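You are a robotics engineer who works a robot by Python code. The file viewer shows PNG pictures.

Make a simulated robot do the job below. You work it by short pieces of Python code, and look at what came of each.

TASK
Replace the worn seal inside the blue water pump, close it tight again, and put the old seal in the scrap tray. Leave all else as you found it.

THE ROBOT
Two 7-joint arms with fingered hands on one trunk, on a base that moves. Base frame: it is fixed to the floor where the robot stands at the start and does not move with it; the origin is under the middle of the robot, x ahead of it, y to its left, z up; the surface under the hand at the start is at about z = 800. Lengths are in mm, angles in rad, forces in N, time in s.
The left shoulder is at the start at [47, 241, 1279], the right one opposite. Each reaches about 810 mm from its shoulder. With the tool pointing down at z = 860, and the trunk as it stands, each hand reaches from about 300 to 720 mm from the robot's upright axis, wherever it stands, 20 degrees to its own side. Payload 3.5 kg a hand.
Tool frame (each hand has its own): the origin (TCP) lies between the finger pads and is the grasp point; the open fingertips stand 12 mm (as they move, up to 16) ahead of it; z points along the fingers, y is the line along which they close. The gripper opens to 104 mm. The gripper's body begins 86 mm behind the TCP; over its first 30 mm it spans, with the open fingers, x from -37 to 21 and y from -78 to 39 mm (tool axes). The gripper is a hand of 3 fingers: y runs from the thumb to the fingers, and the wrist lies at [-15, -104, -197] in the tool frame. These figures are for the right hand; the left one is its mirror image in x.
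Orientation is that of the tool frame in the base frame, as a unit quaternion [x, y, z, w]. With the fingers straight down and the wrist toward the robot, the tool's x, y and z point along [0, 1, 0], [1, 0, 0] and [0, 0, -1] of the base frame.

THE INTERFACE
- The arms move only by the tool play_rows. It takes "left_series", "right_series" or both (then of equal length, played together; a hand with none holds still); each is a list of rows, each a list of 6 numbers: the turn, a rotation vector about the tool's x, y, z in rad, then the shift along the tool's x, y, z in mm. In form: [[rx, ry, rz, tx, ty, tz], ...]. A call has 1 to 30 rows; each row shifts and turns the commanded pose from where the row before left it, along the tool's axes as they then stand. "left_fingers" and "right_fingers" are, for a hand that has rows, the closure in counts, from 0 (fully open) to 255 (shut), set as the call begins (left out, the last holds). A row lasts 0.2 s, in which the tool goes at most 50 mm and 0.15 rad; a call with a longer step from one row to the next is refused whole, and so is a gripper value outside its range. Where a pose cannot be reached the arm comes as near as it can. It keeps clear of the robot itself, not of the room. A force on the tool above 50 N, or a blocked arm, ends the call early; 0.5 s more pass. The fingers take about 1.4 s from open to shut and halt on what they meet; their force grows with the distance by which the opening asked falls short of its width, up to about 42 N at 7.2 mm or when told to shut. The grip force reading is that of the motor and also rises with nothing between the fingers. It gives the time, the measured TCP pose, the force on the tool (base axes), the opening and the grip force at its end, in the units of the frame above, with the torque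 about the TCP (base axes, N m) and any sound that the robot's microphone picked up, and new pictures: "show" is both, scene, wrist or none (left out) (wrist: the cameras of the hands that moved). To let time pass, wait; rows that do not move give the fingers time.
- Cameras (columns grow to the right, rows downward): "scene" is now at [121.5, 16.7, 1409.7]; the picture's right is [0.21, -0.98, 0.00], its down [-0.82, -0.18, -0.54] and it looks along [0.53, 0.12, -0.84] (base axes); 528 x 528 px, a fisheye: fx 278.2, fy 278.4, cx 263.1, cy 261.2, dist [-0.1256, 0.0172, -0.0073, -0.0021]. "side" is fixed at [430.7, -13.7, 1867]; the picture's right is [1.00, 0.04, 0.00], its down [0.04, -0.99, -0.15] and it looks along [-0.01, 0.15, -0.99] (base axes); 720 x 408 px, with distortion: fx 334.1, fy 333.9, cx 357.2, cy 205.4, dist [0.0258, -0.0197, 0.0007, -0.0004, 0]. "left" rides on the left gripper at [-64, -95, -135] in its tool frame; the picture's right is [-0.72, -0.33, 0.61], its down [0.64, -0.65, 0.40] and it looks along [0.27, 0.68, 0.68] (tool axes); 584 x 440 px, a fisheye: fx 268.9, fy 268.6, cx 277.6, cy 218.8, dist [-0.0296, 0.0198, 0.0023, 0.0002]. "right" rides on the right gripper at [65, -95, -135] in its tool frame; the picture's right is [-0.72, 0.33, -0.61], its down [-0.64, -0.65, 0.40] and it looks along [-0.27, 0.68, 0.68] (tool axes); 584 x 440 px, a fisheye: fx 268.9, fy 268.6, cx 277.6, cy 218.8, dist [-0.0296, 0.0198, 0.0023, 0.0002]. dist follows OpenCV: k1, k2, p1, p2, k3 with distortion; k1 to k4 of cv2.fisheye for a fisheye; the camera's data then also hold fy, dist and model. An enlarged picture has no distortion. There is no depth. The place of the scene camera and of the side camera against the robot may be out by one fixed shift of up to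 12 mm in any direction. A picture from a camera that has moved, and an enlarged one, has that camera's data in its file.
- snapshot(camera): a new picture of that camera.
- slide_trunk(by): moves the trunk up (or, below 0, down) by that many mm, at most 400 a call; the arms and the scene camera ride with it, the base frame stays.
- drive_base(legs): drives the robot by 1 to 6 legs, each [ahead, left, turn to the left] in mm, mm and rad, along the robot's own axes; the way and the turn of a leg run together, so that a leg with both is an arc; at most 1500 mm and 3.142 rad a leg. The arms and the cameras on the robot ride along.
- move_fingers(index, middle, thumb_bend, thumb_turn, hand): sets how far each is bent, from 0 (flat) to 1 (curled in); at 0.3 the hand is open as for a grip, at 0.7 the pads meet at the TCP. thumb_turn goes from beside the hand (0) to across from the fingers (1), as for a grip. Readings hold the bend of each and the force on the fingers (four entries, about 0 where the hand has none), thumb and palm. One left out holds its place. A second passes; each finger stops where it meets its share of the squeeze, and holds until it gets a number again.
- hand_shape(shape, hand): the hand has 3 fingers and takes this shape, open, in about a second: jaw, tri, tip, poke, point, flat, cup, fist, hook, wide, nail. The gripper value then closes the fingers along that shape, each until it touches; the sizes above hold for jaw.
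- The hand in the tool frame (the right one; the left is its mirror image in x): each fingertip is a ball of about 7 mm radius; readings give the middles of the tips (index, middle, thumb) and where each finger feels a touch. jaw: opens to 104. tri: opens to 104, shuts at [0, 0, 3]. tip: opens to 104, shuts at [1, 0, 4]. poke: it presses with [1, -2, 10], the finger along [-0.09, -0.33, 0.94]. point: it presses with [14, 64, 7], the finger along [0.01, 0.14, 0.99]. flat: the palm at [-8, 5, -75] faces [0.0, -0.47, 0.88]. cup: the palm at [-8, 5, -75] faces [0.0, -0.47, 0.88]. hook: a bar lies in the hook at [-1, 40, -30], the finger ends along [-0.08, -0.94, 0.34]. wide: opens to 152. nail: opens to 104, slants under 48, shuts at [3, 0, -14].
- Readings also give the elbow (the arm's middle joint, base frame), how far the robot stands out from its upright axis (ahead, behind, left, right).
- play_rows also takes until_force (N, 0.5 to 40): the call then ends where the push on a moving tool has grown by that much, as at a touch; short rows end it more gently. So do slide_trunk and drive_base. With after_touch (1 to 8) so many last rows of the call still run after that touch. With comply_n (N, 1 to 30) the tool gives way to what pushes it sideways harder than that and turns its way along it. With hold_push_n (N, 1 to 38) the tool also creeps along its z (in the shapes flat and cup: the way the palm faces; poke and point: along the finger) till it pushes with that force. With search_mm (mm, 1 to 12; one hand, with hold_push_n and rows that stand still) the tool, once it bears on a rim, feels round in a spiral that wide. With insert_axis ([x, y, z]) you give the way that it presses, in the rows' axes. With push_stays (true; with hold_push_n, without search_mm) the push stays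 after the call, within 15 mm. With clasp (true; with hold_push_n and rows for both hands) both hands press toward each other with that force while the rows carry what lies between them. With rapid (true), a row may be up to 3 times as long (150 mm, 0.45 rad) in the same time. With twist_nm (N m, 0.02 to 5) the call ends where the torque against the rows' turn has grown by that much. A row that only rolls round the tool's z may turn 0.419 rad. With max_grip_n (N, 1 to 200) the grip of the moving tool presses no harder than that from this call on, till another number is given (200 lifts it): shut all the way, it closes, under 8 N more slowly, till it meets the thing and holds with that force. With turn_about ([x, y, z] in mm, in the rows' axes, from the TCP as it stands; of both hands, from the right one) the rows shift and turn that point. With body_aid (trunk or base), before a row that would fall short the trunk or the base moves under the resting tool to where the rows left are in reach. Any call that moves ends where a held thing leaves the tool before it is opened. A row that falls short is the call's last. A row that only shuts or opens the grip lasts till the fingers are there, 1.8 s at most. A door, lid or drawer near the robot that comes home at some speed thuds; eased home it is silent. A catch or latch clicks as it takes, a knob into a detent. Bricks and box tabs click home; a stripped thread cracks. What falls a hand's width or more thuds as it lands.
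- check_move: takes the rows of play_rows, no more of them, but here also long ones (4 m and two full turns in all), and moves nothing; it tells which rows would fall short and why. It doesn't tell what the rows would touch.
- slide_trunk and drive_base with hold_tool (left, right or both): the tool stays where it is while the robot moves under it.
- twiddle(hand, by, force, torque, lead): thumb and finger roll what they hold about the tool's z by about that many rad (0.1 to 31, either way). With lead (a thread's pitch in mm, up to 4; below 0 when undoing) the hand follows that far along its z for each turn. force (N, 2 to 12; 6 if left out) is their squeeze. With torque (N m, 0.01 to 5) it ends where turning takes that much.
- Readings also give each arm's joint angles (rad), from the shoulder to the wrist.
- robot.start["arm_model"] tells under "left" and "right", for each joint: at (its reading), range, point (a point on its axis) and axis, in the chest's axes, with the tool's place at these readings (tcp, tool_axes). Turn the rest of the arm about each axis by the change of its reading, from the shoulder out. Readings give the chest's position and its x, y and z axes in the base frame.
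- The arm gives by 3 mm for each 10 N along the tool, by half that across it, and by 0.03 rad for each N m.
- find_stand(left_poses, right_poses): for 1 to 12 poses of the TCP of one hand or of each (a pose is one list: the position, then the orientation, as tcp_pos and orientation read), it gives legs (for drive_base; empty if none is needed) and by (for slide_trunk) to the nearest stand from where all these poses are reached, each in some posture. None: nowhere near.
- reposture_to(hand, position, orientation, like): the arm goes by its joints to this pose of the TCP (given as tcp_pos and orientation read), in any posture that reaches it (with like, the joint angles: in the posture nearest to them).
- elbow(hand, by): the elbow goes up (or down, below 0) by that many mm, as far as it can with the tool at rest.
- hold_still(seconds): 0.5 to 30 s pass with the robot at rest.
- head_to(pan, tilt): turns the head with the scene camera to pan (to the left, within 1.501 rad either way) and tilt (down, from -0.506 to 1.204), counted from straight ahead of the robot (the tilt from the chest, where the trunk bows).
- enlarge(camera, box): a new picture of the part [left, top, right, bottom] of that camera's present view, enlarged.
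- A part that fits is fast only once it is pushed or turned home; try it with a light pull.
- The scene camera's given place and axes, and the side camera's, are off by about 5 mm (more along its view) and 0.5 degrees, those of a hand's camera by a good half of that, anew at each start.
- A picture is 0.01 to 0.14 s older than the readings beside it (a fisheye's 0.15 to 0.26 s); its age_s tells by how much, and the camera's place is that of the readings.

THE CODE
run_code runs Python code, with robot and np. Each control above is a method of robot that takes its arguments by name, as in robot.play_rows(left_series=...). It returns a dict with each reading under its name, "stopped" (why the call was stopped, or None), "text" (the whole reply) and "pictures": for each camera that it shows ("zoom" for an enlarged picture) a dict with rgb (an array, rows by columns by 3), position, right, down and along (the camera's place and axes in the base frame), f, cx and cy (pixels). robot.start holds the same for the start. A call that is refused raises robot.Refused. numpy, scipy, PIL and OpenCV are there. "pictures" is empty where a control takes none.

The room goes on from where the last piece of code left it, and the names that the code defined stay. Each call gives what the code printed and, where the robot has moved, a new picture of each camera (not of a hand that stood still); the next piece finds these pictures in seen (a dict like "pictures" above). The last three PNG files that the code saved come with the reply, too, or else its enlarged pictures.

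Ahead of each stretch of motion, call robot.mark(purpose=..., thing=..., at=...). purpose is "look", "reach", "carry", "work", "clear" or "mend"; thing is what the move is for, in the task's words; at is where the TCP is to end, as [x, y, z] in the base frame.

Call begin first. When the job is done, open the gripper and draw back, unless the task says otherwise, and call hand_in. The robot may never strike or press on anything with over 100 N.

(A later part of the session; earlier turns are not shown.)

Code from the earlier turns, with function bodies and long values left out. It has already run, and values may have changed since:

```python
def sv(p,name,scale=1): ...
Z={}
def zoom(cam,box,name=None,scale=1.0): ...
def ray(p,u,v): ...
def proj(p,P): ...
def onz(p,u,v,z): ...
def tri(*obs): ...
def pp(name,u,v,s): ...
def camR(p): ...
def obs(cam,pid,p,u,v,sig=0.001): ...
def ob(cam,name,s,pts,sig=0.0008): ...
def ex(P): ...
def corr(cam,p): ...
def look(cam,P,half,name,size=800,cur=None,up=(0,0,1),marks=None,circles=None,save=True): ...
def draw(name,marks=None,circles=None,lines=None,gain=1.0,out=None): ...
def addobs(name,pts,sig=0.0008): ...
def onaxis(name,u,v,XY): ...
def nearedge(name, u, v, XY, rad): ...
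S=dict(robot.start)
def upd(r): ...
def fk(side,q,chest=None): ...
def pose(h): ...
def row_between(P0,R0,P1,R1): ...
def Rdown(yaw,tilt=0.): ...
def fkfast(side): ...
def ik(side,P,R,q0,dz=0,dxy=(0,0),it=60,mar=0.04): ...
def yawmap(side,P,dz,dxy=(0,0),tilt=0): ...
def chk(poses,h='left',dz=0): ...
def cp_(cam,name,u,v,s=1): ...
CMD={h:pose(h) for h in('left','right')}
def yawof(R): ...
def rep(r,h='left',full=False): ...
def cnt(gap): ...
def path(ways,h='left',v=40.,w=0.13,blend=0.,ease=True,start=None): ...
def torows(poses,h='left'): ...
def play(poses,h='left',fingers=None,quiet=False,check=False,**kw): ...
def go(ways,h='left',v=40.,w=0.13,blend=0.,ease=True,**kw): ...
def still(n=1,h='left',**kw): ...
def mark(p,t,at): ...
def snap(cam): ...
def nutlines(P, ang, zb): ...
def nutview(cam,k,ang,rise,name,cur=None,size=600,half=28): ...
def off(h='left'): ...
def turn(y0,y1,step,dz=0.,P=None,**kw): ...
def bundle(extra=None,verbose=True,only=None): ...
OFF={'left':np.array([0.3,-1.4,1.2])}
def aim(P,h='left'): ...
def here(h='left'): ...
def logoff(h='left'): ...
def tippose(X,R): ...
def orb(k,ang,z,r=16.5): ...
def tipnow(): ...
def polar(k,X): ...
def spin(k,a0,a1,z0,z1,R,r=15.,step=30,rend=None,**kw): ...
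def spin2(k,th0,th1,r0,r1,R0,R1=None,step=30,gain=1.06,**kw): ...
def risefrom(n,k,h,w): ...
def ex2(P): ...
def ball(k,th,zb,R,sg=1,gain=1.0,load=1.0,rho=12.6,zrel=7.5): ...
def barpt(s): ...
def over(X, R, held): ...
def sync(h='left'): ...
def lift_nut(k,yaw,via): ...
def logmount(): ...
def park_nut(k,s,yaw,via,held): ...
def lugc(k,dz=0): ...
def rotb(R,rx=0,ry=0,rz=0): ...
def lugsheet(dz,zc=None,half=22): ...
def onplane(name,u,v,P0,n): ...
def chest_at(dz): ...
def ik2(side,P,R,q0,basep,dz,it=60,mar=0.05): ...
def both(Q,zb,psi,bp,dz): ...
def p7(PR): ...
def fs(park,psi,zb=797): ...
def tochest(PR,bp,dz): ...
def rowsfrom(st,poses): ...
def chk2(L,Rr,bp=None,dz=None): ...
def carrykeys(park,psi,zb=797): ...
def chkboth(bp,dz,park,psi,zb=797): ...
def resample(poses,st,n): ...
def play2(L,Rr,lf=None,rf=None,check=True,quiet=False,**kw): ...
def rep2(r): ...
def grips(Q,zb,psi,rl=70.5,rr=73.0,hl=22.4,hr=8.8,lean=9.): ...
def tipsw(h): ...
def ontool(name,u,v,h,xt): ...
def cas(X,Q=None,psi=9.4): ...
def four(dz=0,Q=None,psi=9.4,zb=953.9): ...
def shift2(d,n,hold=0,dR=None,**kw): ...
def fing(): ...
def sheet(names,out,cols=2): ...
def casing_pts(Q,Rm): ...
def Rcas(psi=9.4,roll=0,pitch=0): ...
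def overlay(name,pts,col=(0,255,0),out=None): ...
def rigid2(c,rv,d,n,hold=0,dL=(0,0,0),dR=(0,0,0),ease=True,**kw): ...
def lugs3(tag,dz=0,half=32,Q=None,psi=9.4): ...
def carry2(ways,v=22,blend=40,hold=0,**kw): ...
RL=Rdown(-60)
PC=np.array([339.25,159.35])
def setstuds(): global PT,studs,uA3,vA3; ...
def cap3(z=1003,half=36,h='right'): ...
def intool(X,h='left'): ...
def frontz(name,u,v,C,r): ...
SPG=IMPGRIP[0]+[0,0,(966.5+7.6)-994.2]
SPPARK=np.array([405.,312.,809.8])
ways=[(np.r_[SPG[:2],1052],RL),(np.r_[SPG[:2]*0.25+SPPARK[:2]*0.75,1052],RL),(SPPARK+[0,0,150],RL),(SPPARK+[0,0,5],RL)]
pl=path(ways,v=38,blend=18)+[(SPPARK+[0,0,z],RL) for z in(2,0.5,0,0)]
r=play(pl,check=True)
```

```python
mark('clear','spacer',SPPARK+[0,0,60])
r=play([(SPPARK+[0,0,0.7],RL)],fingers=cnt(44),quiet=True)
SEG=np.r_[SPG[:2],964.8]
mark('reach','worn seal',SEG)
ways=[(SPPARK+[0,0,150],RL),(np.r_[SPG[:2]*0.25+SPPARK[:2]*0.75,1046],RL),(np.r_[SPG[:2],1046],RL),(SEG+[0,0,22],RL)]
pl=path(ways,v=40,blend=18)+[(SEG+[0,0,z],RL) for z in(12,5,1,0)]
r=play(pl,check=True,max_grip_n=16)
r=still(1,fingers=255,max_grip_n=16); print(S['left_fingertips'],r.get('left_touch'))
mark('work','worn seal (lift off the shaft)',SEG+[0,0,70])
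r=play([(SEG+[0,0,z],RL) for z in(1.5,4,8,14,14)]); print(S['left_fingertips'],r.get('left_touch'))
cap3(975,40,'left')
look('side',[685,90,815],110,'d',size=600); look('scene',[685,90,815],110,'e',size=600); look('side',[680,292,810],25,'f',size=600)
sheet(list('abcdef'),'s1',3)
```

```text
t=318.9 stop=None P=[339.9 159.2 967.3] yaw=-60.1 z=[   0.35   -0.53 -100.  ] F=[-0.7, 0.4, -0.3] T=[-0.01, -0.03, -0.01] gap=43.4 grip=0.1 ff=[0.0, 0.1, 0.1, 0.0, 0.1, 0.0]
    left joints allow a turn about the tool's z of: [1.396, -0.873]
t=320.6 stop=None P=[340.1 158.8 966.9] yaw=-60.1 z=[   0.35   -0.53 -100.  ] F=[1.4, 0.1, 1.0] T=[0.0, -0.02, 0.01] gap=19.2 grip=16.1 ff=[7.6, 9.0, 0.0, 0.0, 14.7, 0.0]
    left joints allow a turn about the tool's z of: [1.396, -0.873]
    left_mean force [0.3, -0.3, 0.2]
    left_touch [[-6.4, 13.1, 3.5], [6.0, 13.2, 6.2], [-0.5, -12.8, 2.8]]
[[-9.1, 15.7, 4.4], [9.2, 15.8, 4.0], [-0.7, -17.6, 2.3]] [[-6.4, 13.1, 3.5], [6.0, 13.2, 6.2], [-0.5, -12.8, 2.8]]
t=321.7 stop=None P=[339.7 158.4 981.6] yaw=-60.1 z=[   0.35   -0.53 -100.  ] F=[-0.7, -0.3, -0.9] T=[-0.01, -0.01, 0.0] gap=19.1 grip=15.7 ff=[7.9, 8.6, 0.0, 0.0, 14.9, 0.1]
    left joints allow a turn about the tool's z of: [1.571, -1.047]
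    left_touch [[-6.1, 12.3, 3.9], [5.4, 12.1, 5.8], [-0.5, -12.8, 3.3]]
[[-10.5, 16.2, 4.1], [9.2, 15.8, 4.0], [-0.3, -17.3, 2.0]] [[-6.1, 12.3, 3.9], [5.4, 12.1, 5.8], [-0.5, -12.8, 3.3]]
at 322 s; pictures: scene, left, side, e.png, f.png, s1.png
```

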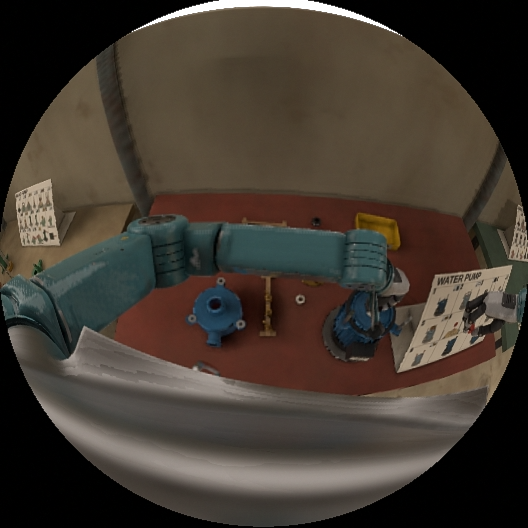

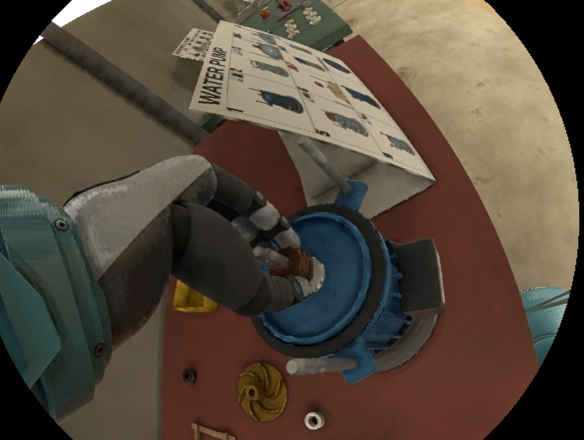

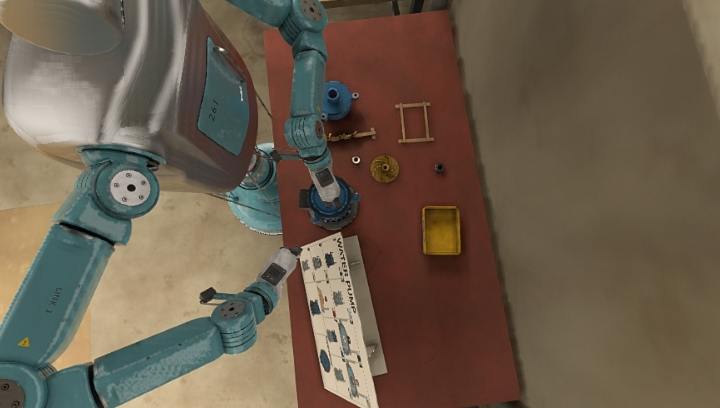

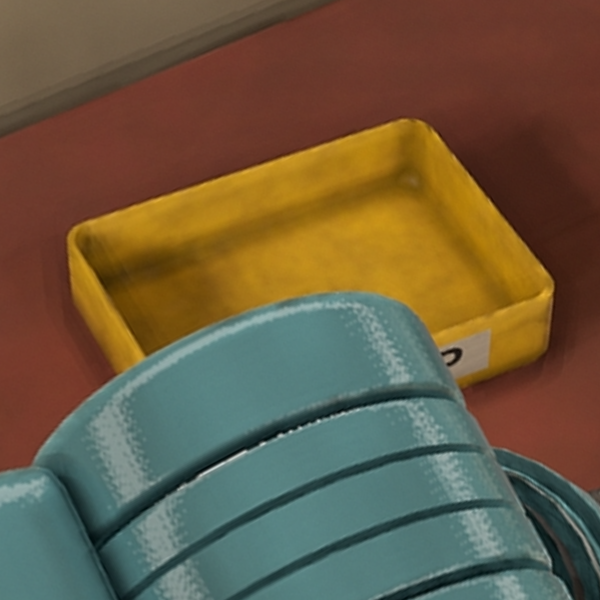

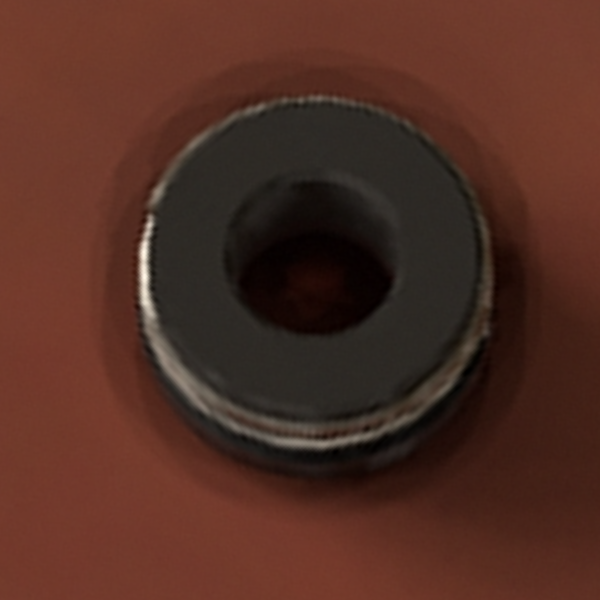

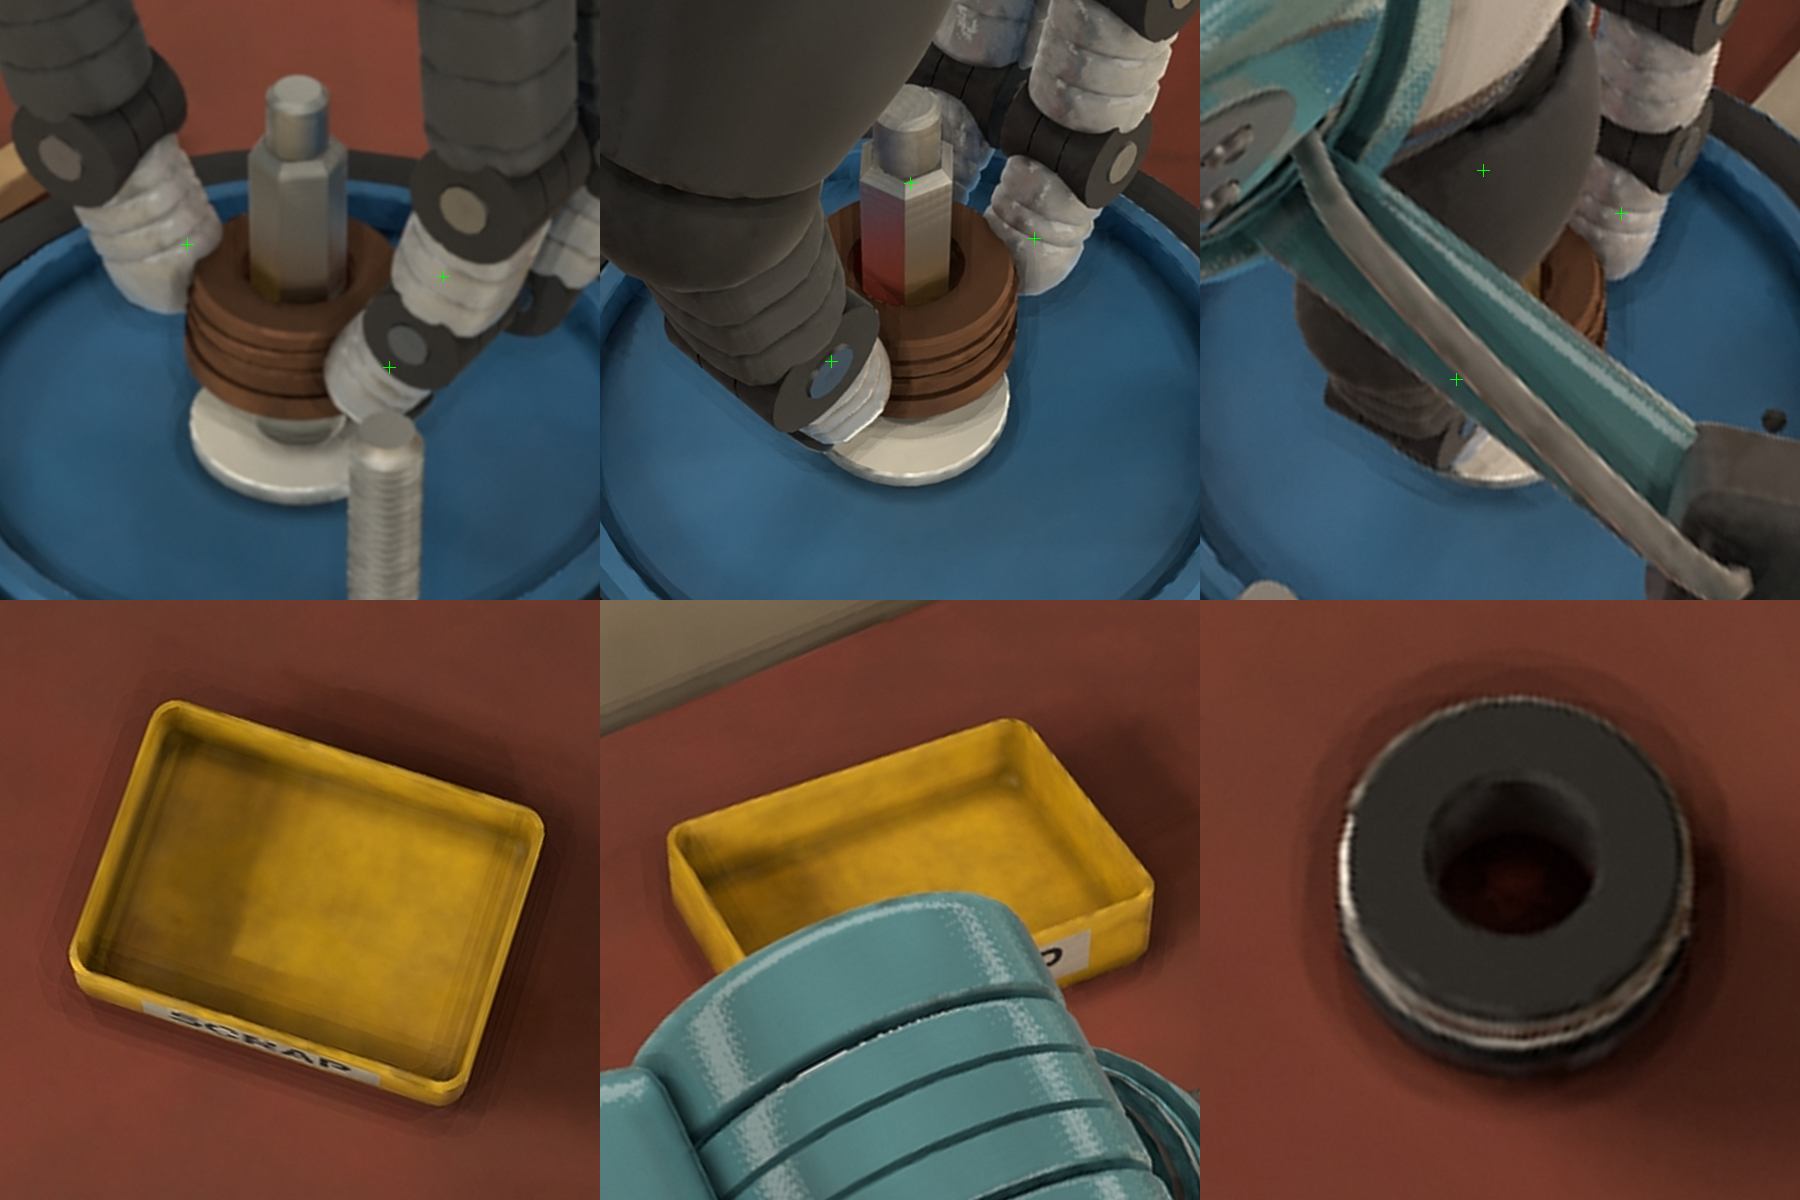

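```python
c1=tri((Z['d'],168,102),(Z['e'],70,232)); c2=tri((Z['d'],543,220),(Z['e'],412,119)); c3=tri((Z['d'],458,491),(Z['e'],553,289)); print(c1,c2,c3); c4=onz(Z['d'],71,366,c3[0][2]); print(c4)
look('scene',[680,292,810],25,'g',size=600); look('left',[680,292,810],25,'h',size=600); sheet(['g','h'],'s1',2)
print(onz(Z['f'],314,253,816))
def short(t): return ' | '.join(x for x in t.split(' | ') if 'fingertips' not in x)[:260]
for nm,P in (('tray',[672,128,822]),('seal',[681,292,814])):
    for yaw,tl in ((-40,0),(-40,-15),(-40,-25),(-30,0),(-30,-35)):
        R=Rdown(yaw,tl)
        X=[(np.r_[SEG[:2],1055],RL),(np.array([P[0]-100,P[1]+30,1000]),R),(np.array(P,float),R)]
        fsr=robot.find_stand(left_poses=[p7(X[-1])])
        print(nm,yaw,tl,short(chk2(X,None)),'|| stand',fsr.get('legs'),fsr.get('by'))
```

```text
(array([734.54, 159.73, 832.8 ]), [0.29, 0.29]) (array([740.07,  16.79, 832.47]), [1.45, 1.45]) (array([634.34,  12.3 , 834.68]), [1.15, 1.15])
[628.86 156.48 834.68]
[682.14 292.64 816.  ]
tray -40 0 left hand would fall short: row 2, 3 (row 2: joint 2 at its end (1 is at the shoulder); short by 13.0 mm and 0.017 rad; the last pose is in reach with the trunk moved by -400.0 mm; with body_aid the robot looks for a place from which the rows are in reach) || stand [[0.0, -150.0, 0.0], [0.0, 0.0, -0.524]] -200.0
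tray -40 -15 left hand would fall short: row 3 (row 3: joint 2 at its end (1 is at the shoulder); short by 169.0 mm and 0.0 rad; the last pose is in reach with the trunk moved by -350.0 mm; with body_aid the robot looks for a place from which the rows are in reach) || stand [[0.0, -75.0, 0.0], [0.0, 0.0, -0.524]] -200.0
tray -40 -25 left hand would fall short: row 3 (row 3: joint 2 at its end (1 is at the shoulder); short by 152.0 mm and 0.0 rad; the last pose is in reach with the trunk moved by -300.0 mm; with body_aid the robot looks for a place from which the rows are in reach) || stand [[0.0, 0.0, -0.524]] -200.0
tray -30 0 left hand would fall short: row 2, 3 (row 2: joint 2 at its end (1 is at the shoulder); short by 13.0 mm and 0.035 rad; the last pose is in reach with the trunk moved by -400.0 mm; with body_aid the robot looks for a place from which the rows are in reach) || stand [[0.0, -75.0, 0.0], [0.0, 0.0, -0.524]] -200.0
tray -30 -35 left hand would fall short: row 3 (row 3: the arm would meet the robot's body; short by 147.0 mm and 0.0 rad; the last pose is in reach with the trunk moved by -300.0 mm; with body_aid the robot looks for a place from which the rows are in reach) || stand [] -400.0
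seal -40 0 left hand would fall short: row 3 (row 3: the arm is stretched; short by 136.0 mm and 0.0 rad; the last pose is in reach with the trunk moved by -300.0 mm; with body_aid the robot looks for a place from which the rows are in reach) || stand [[0.0, 0.0, -0.524]] -200.0
seal -40 -15 left hand would fall short: row 3 (row 3: the arm is stretched; short by 103.0 mm and 0.0 rad; the last pose is in reach with the trunk moved by -200.0 mm; with body_aid the robot looks for a place from which the rows are in reach) || stand [] -400.0
seal -40 -25 left hand would fall short: row 3 (row 3: the arm is stretched; short by 95.0 mm and 0.0 rad; the last pose is in reach with the trunk moved by -200.0 mm; with body_aid the robot looks for a place from which the rows are in reach) || stand [] -300.0
seal -30 0 left hand would fall short: row 3 (row 3: the arm is stretched; short by 127.0 mm and 0.0 rad; the last pose is in reach with the trunk moved by -300.0 mm; with body_aid the robot looks for a place from which the rows are in reach) || stand [[0.0, 0.0, -0.524]] -200.0
seal -30 -35 left hand would fall short: row 3 (row 3: the arm is stretched; short by 85.0 mm and 0.0 rad; the last pose is in reach with the trunk moved by -200.0 mm; with body_aid the robot looks for a place from which the rows are in reach) || stand [] -300.0
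at 322 s; pictures: scene, side, g.png, h.png, s1.png
```

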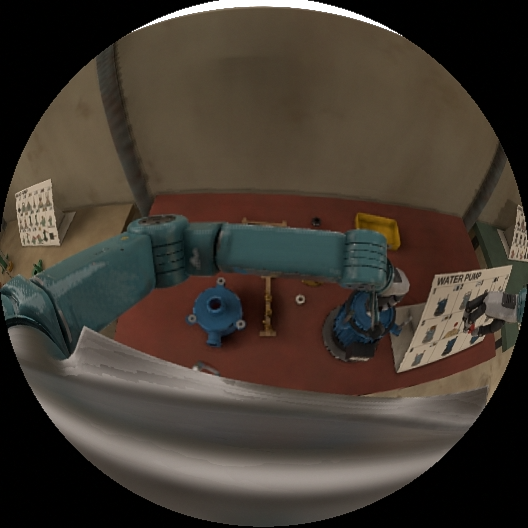

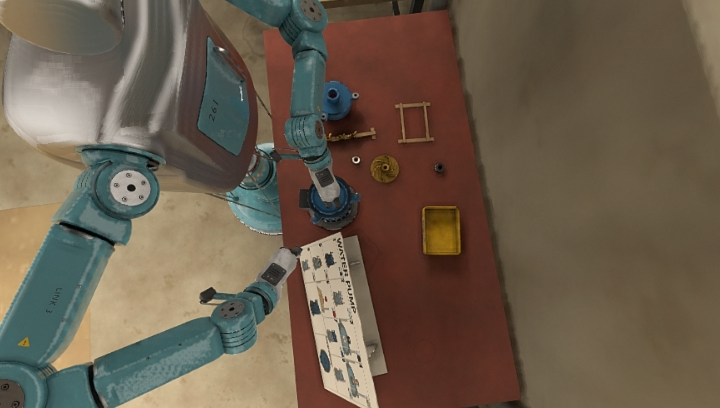

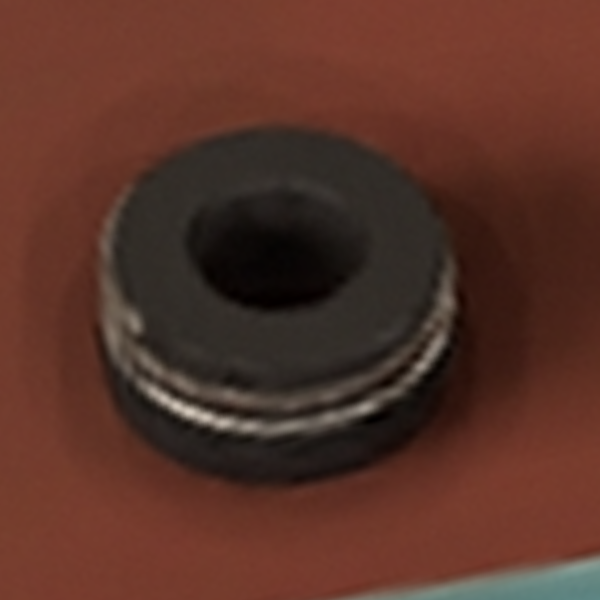

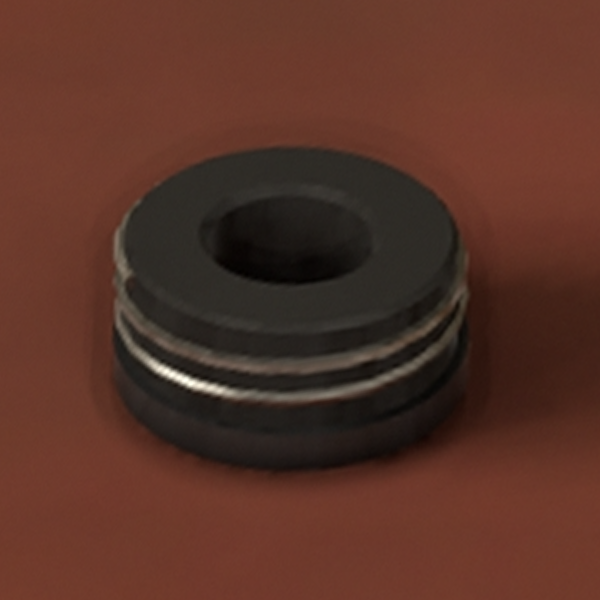

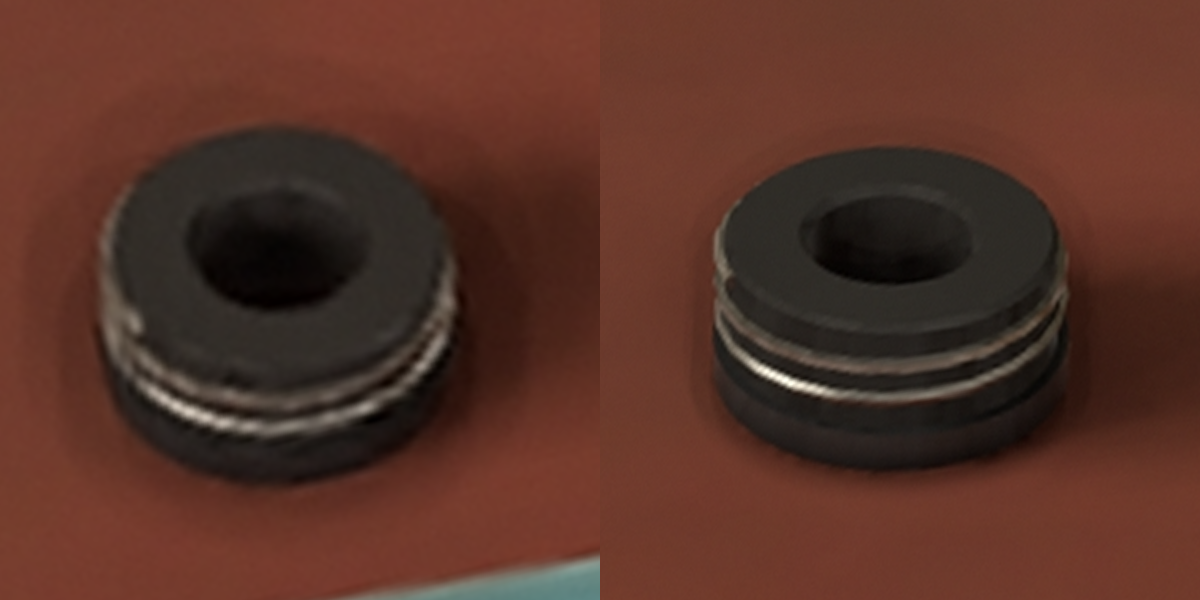

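```python
NS=tri((Z['f'],314,253),(Z['g'],279,247),(Z['h'],290,234)); print(NS)
dz=S['chest position'][2]-1280.6; bx,by=S['robot x, y, heading'][:2]; print(dz,bx,by,chest_at(dz)[0],S['chest position'])
for turn_ in(-35,-42,-50):
  for ddz in(0,-50):
    bp=(bx,by,turn_); out=[]
    for nm,P,yaw,tl in (('tray',[680,118,818],-50,0),('tray',[680,118,818],-50,-12),('seal',[682,292.5,812],-40,0),('seal',[682,292.5,812],-60,0)):
        R=Rdown(yaw,tl)
        X=[(np.r_[SEG[:2],1055],RL),(np.array([P[0]-100,P[1]+30,1000]),R),(np.array(P,float),R)]
        Rr=[CMD['right']]*3
        t=chk2(X,Rr,bp,dz+ddz); out.append('ok' if 'every row' in t else short(t)[:110])
    print(turn_,ddz,out)
```

```text
(array([682.5 , 293.29, 814.39]), [0.19, 0.37, 0.32])
53.30000000000018 -6.5 327.0 [  19.08    0.   1333.9 ] [9.7, 326.2, 1333.9]
-35 0 ['left hand would fall short: row 3 (row 3: the arm is stretched; short by 58.0 mm and 0.0 rad; the last pose is', 'left hand would fall short: row 3 (row 3: the arm is stretched; short by 37.0 mm and 0.0 rad; the last pose is', 'ok', 'left hand would fall short: row 3 (row 3: the arm is stretched; short by 5.0 mm and 0.0 rad; the last pose is ']
-35 -50 ['left hand would fall short: row 3 (row 3: the arm is stretched; short by 21.0 mm and 0.0 rad; the last pose is', 'ok', 'ok', 'ok']
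-42 0 ['left hand would fall short: row 3 (row 3: the arm is stretched; short by 28.0 mm and 0.0 rad; the last pose is', 'left hand would fall short: row 3 (row 3: the arm is stretched; short by 19.0 mm and 0.0 rad; the last pose is', 'ok', 'ok']
-42 -50 ['ok', 'ok', 'ok', 'ok']
-50 0 ['left hand would fall short: row 1 (row 1: joint 4 at its end (1 is at the shoulder); short by 11.0 mm and 0.03', 'left hand would fall short: row 1 (row 1: joint 4 at its end (1 is at the shoulder); short by 11.0 mm and 0.03', 'left hand would fall short: row 1, 2 (row 1: joint 4 at its end (1 is at the shoulder); short by 11.0 mm and 0', 'left hand would fall short: row 1, 2 (row 1: joint 4 at its end (1 is at the shoulder); short by 11.0 mm and 0']
-50 -50 ['left hand would fall short: row 1 (row 1: joint 4 at its end (1 is at the shoulder); short by 61.0 mm and 0.14', 'left hand would fall short: row 1, 2 (row 1: joint 4 at its end (1 is at the shoulder); short by 61.0 mm and 0', 'left hand would fall short: row 1, 2 (row 1: joint 4 at its end (1 is at the shoulder); short by 61.0 mm and 0', 'left hand would fall short: row 1, 2 (row 1: joint 4 at its end (1 is at the shoulder); short by 61.0 mm and 0']
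at 322 s; pictures: scene, side
```

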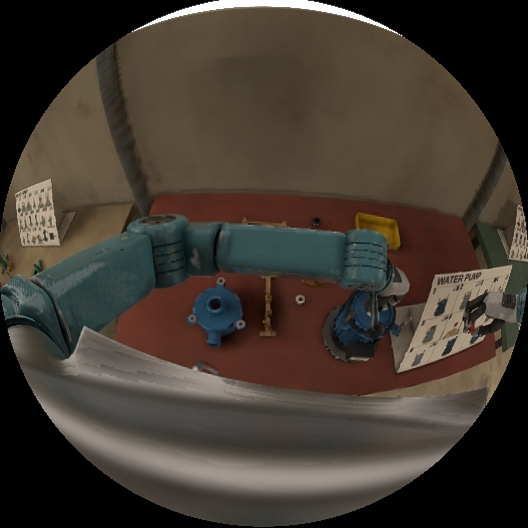

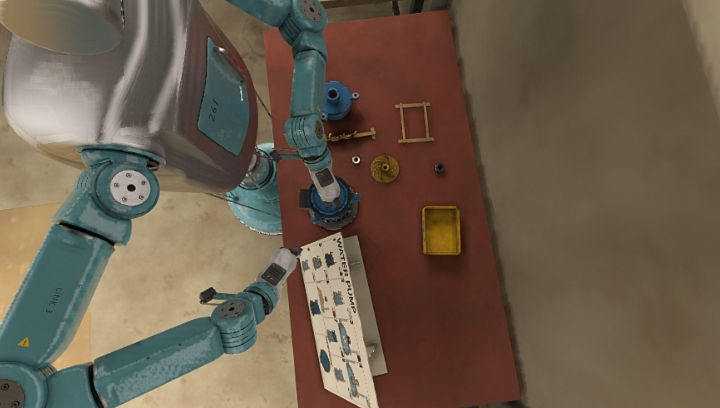

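```python
RT=Rdown(-48); TRAY=np.array([682.,108,817]); MID=np.array([530.,225,1010])
for turn_ in(-50,-54,-58):
    X=[(MID,RT),(TRAY+[0,0,70],RT),(TRAY,RT),(TRAY+[0,0,70],RT),(np.array([682.5,293,880]),RT),(np.array([682.5,293,810]),RT),(MID,RT)]
    t=chk2(X,[pose('right')]*7); 
    XL=[tochest(x,(bx,by,turn_),dz) for x in X]; c0=tochest((np.zeros(3),np.eye(3)),(bx,by,0),dz)[0]
    XL=[(p-c0,R) for p,R in XL]
    t=chk2(XL,None); print(turn_,short(t))
    if 'every row' in t: break
assert 'every row' in t
TURN=turn_-2
mark('carry','worn seal (to the scrap tray)',TRAY)
r=go([(np.r_[SEG[:2],1052],RL),(np.array([440,200,1052.]),Rdown(-54)),(MID,RT)],v=34,blend=14,check=True)
base0=list(S['robot x, y, heading']); right0=(CMD['right'][0].copy(),CMD['right'][1].copy())
r=upd(robot.drive_base(legs=[[0,0,float(np.radians(TURN))]],hold_tool='left')); rep2(r); print(S['robot x, y, heading'])
```

```text
-50 every row is in reach
t=324.4 stop=None P=[ 531.9  223.6 1013.5] yaw=-48.2 z=[   0.4    -0.49 -100.  ] F=[0.1, 0.1, -0.8] T=[-0.02, -0.03, -0.01] gap=19.0 grip=15.5 ff=[7.8, 8.7, 0.0, 0.0, 14.6, 0.0]
    left joints allow a turn about the tool's z of: [0.698, -1.222]
    left_touch [[-5.5, 12.8, 4.3], [6.2, 11.8, 6.3], [-0.6, -12.9, 3.2]]
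t 332.0 stop None
 l: P=[ 531.7  223.4 1012.4] d=[ 1.7 -1.6  2.4] yaw=-48.4 z=[ 0.73 -0.79] F=[0.5, -0.7, 0.3] T=[0.0, -0.01, -0.02] gap=19.0 grip=15.7 ff=[8.0, 8.2, 0.1, 0.0, 13.6, 0.0] elbow=[468.3, 580.2, 1281.5]
    touch [[-5.2, 11.9, 3.7], [6.9, 11.6, 5.7], [0.4, -14.4, 2.7]] tips [[-7.7, 15.6, 5.0], [9.7, 14.7, 4.1], [1.3, -18.6, 2.8]]
 r: P=[-123.1 -105.  1085.5] d=[-385.1  -75.     0.5] yaw=7.9 z=[-0.32  0.54] F=[-0.2, -0.3, -0.2] T=[0.04, 0.0, -0.02] gap=14.5 grip=10.9 ff=[2.8, 7.6, 0.1, 0.0, 10.2, 0.1] elbow=[-428.0, 5.3, 1414.8]
    touch [[5.1, 6.7, 2.7], [-7.9, 9.8, 2.9], [0.1, -9.1, 1.2]] tips [[8.9, 10.0, 3.9], [-8.5, 14.3, 2.8], [0.6, -13.6, 2.4]]
[-7.7, 325.7, -0.915]
at 332 s; pictures: scene, right, left, side
```

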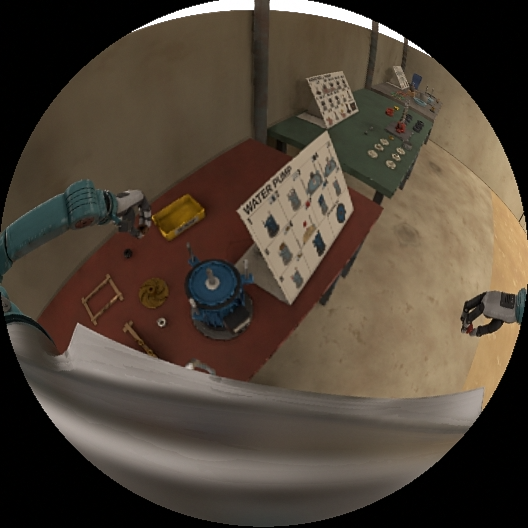

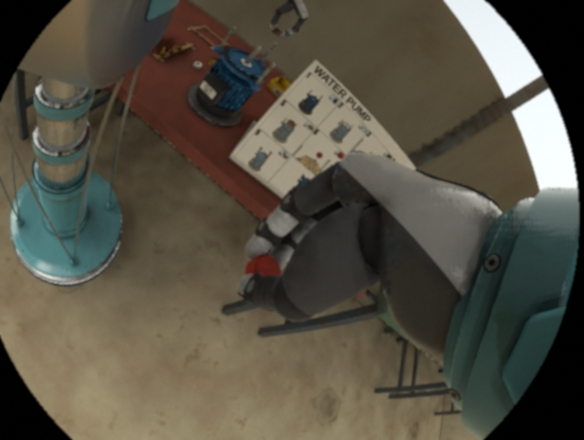

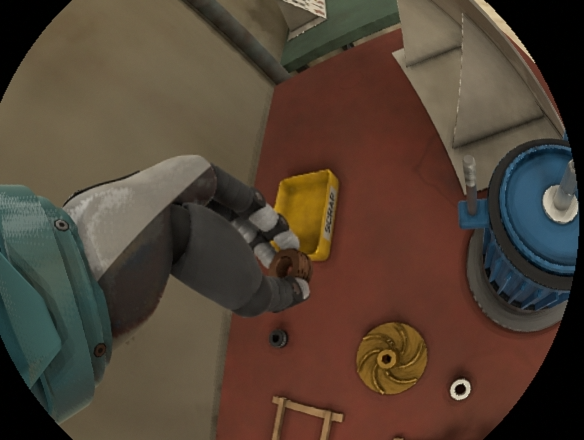

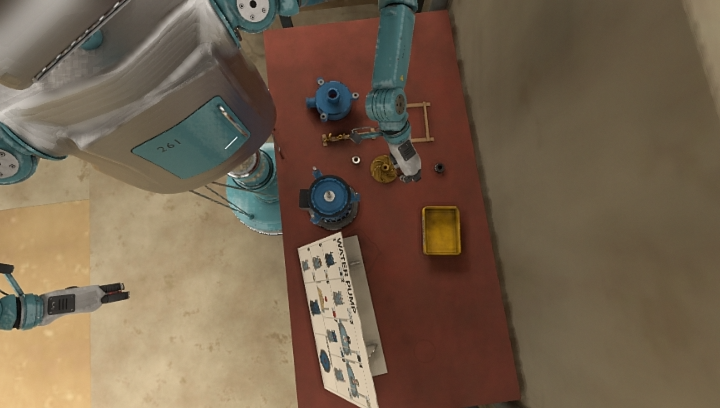

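```python
OFF['left']=np.array([1.6,-1.0,2.0])
mark('carry','worn seal (into the scrap tray)',TRAY)
pl=path([(TRAY+[-10,10,90],RT),(TRAY+[0,0,8],RT)],v=38,blend=30)+[(TRAY+[0,0,z],RT) for z in(3,0,-1)]
r=play(pl,check=True)
mark('clear','worn seal',TRAY+[0,0,60])
r=still(1,fingers=cnt(42))
NSG=over([682.5,293.3,800.5+9.0],RT,[0.3,0,4]); print(NSG)
mark('reach','new seal',NSG)
pl=path([(TRAY+[0,0,62],RT),(aim(NSG)+[0,-20,65],RT),(aim(NSG)+[0,0,30],RT)],v=34,blend=20); pl+=[pl[-1]]
r=play(pl,check=True,fingers=cnt(46))
t=tipsw('left')
look('left',[682.5,293.3,820],45,'a',size=600,marks=t+[[682.5,293.3,815.8]]); look('scene',[682.5,293.3,820],45,'b',size=600,marks=t+[[682.5,293.3,815.8]]); look('side',[685,90,815],100,'c',size=600)
sheet(list('abc'),'s1',3)
```

```text
t=334.9 stop=None P=[684.1 105.1 819.1] yaw=-48.5 z=[   0.59   -0.42 -100.  ] F=[-0.3, -0.5, -0.9] T=[0.02, -0.03, 0.0] gap=18.7 grip=15.7 ff=[8.0, 8.0, 0.1, 0.0, 13.4, 0.0]
    left joints allow a turn about the tool's z of: [0.0, 0.0]
    left_touch [[-5.2, 12.0, 4.6], [7.7, 12.3, 5.8], [-0.1, -14.0, 3.4]]
t=336.2 stop=None P=[684.3 105.3 819.3] yaw=-48.3 z=[   0.59   -0.42 -100.  ] F=[0.3, 0.2, -0.2] T=[0.01, 0.01, 0.02] gap=41.2 grip=0.0 ff=[0.1, 0.0, 0.0, 0.0, 0.0, 0.0]
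    left joints allow a turn about the tool's z of: [0.0, 0.0]
    left_mean force [-0.28, 0.22, 0.09]
[682.28 293.1  813.5 ]
t=338.7 stop=None P=[683.9 290.2 845.5] yaw=-48.4 z=[  0.73  -0.79 -99.99] F=[0.9, 0.8, -0.2] T=[0.04, -0.01, 0.01] gap=45.7 grip=0.1 ff=[0.1, 0.0, 0.1, 0.0, 0.0, 0.1]
    left joints allow a turn about the tool's z of: [0.0, 0.0]
at 339 s; pictures: scene, left, side, b.png, c.png, s1.png
```

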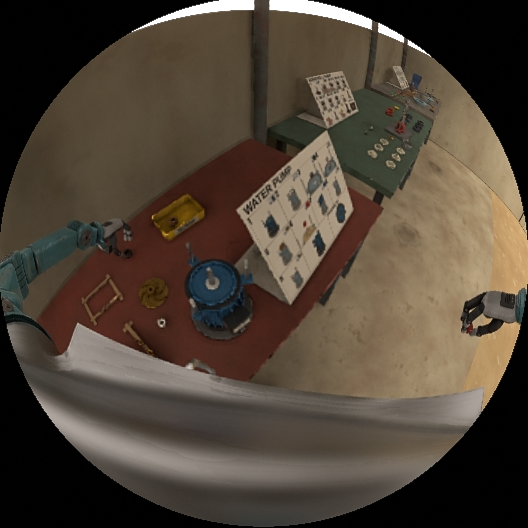

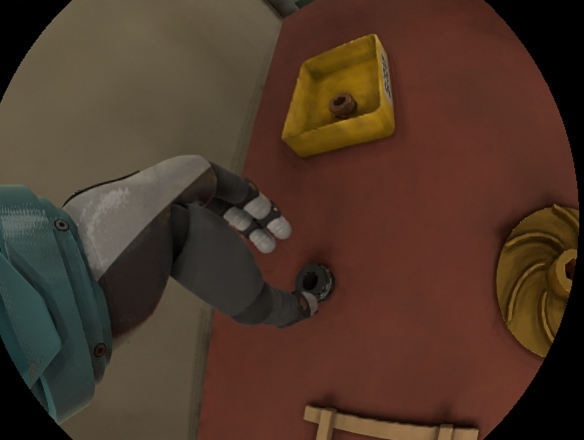

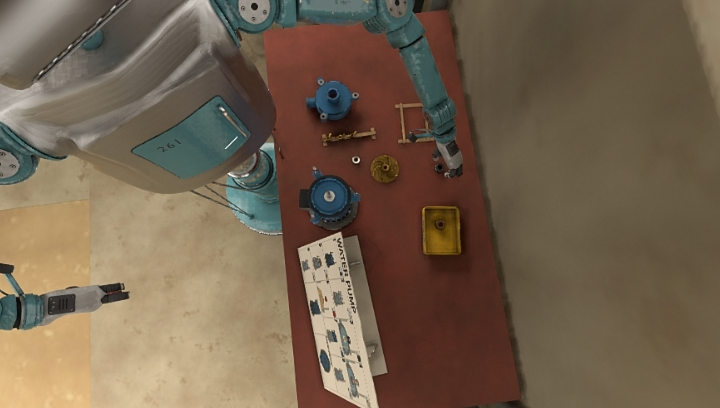

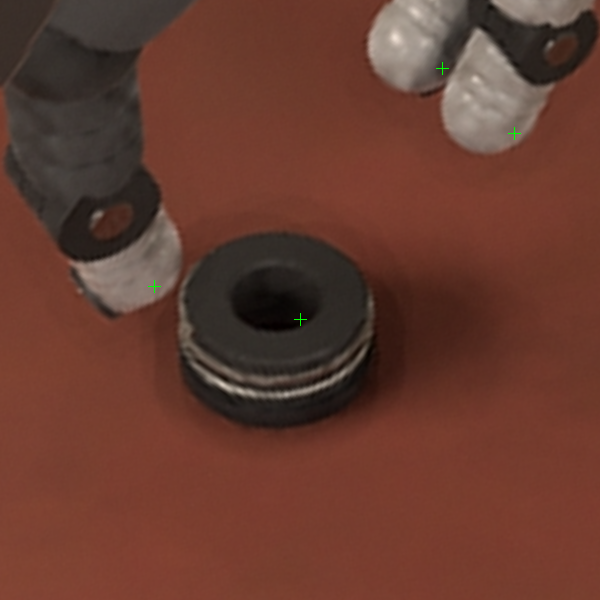

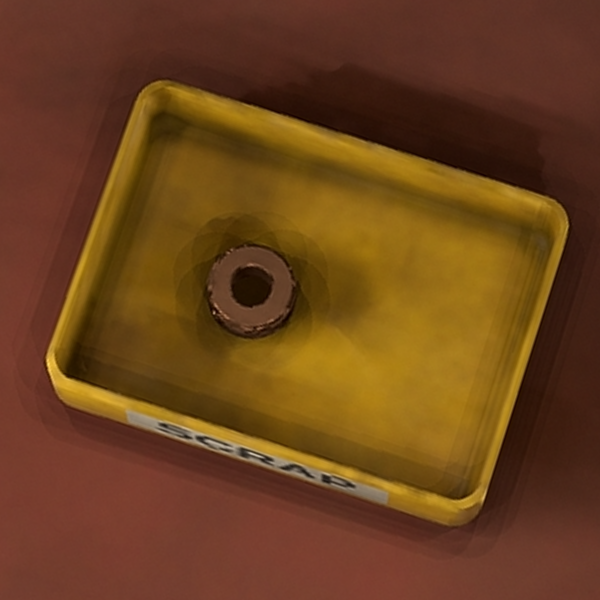

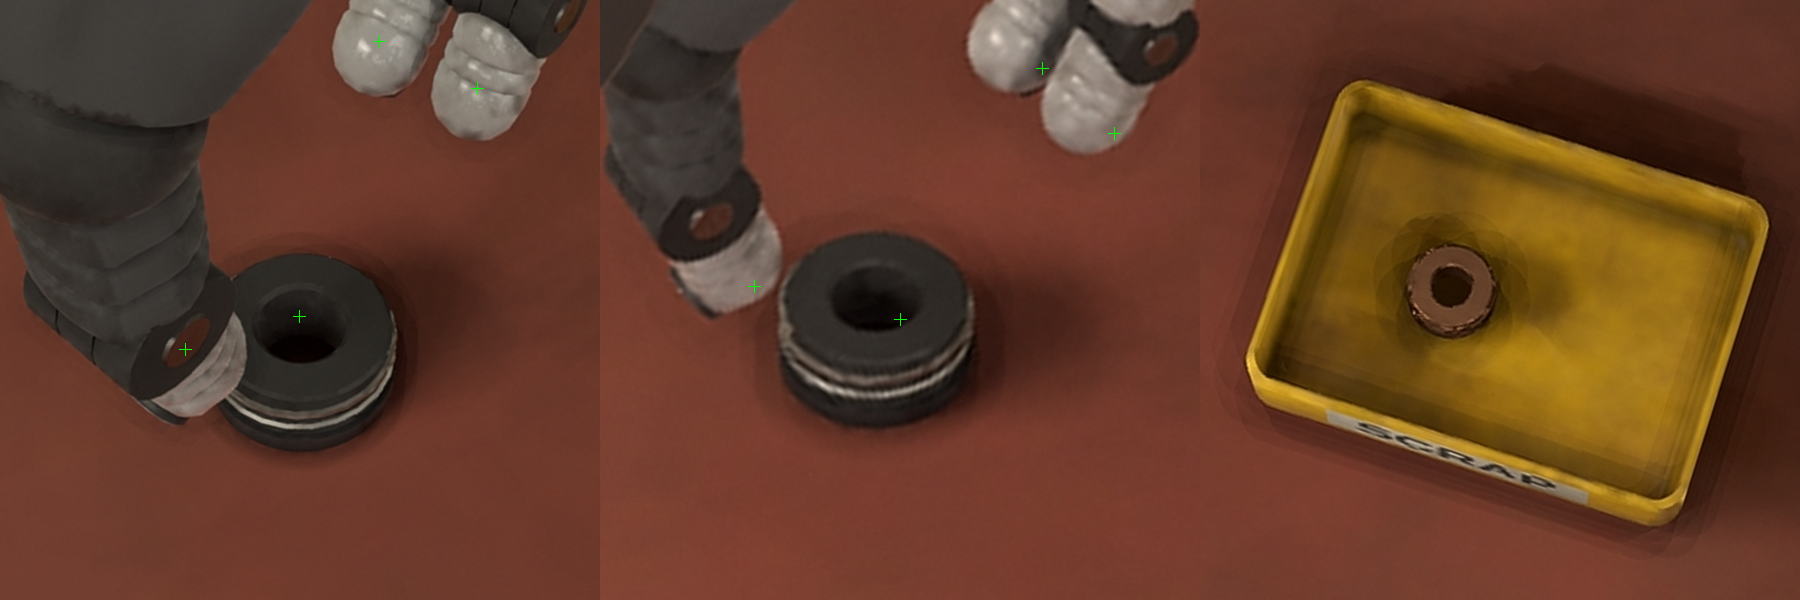

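```python
NSC=CMD['left'][0]+[-1.3,2.4,-31.3]
r=go([(NSC+[0,0,12],RT),(NSC,RT)],v=13,blend=6,max_grip_n=16)
r=still(1,fingers=255,max_grip_n=16); print(S['left_fingertips'],r.get('left_touch'))
mark('carry','new seal',np.r_[SEG[:2],965])
MID2=np.array([500.,215,1045])
pl=path([(NSC+[0,0,70],RT),(MID2,Rdown(-55))],v=36,blend=25)
r=play(pl,check=True); print(S['left_fingertips'],r.get('left_touch'))
assert S['left_finger_gap']>12 and not r.get('stopped')
r=upd(robot.drive_base(legs=[[0,0,float(base0[2]-S['robot x, y, heading'][2])]],hold_tool='left')); CMD['right']=right0; rep2(r); print(S['robot x, y, heading'])
look('left',pose('left')[0],35,'a',size=600); look('scene',pose('left')[0],35,'b',size=600); look('right',pose('right')[0],35,'c',size=600)
sheet(list('abc'),'s1',3)
```

```text
t=339.8 stop=None P=[682.3 291.8 813.7] yaw=-48.4 z=[  0.73  -0.79 -99.99] F=[1.0, 0.1, -0.4] T=[-0.01, -0.01, 0.02] gap=45.7 grip=0.1 ff=[0.1, 0.1, 0.1, 0.0, 0.1, 0.0]
    left joints allow a turn about the tool's z of: [0.0, 0.0]
t=341.3 stop=None P=[682.6 292.  814. ] yaw=-48.4 z=[   0.66   -0.61 -100.  ] F=[0.0, 0.4, -0.2] T=[-0.01, 0.0, 0.03] gap=19.9 grip=10.8 ff=[3.0, 4.9, 0.0, 0.0, 7.9, 0.0]
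    left joints allow a turn about the tool's z of: [0.0, 0.0]
    left_mean force [-0.02, 0.04, -0.2]
    left_touch [[-5.6, 11.3, 3.9], [6.9, 11.6, 4.0], [1.2, -12.9, 3.0]]
[[-9.4, 16.0, 4.5], [9.1, 17.0, 3.8], [-0.1, -19.3, 3.1]] [[-5.6, 11.3, 3.9], [6.9, 11.6, 4.0], [1.2, -12.9, 3.0]]
t=344.2 stop=None P=[ 501.6  215.2 1048. ] yaw=-55.4 z=[   0.31   -0.32 -100.  ] F=[-0.7, 1.0, -0.5] T=[0.0, -0.01, 0.01] gap=18.1 grip=10.8 ff=[4.8, 7.0, 0.0, 0.1, 11.2, 0.1]
    left joints allow a turn about the tool's z of: [3.665, -2.094]
    left_touch [[-5.8, 10.8, 3.9], [7.6, 12.4, 3.9], [0.6, -14.0, 3.4]]
[[-8.8, 15.2, 3.6], [9.1, 17.0, 3.8], [-0.1, -19.3, 3.1]] [[-5.8, 10.8, 3.9], [7.6, 12.4, 3.9], [0.6, -14.0, 3.4]]
t 352.3 stop None
 l: P=[ 501.3  213.3 1047.2] d=[ 1.3 -1.7  2.2] yaw=-55.3 z=[ 0.75 -0.39] F=[0.2, -0.4, 0.0] T=[0.02, -0.04, -0.02] gap=20.5 grip=11.0 ff=[5.5, 6.3, 0.0, 0.1, 11.1, 0.0] elbow=[305.3, 542.1, 1206.9]
    touch [[-7.5, 10.3, 3.0], [8.6, 12.7, 3.3], [-0.3, -14.1, 3.3]] tips [[-8.5, 15.0, 3.5], [7.9, 16.9, 4.2], [-1.0, -18.0, 3.4]]
 r: P=[ 261.3  -28.2 1085.3] d=[-0.7  1.8  0.3] yaw=60.0 z=[-0.33  0.3 ] F=[-0.5, -0.2, -0.1] T=[0.03, -0.02, 0.02] gap=14.6 grip=11.8 ff=[3.2, 6.9, 0.1, 0.1, 9.5, 0.1] elbow=[-11.5, -203.2, 1416.3]
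    touch [[4.9, 5.8, 2.5], [-7.7, 10.5, 3.2], [-2.1, -9.9, 2.0]] tips [[8.1, 10.4, 4.0], [-8.5, 14.3, 2.8], [0.6, -15.9, 2.0]]
[-7.6, 326.6, 0.003]
at 352 s; pictures: scene, right, left, side, b.png, c.png, s1.png
```

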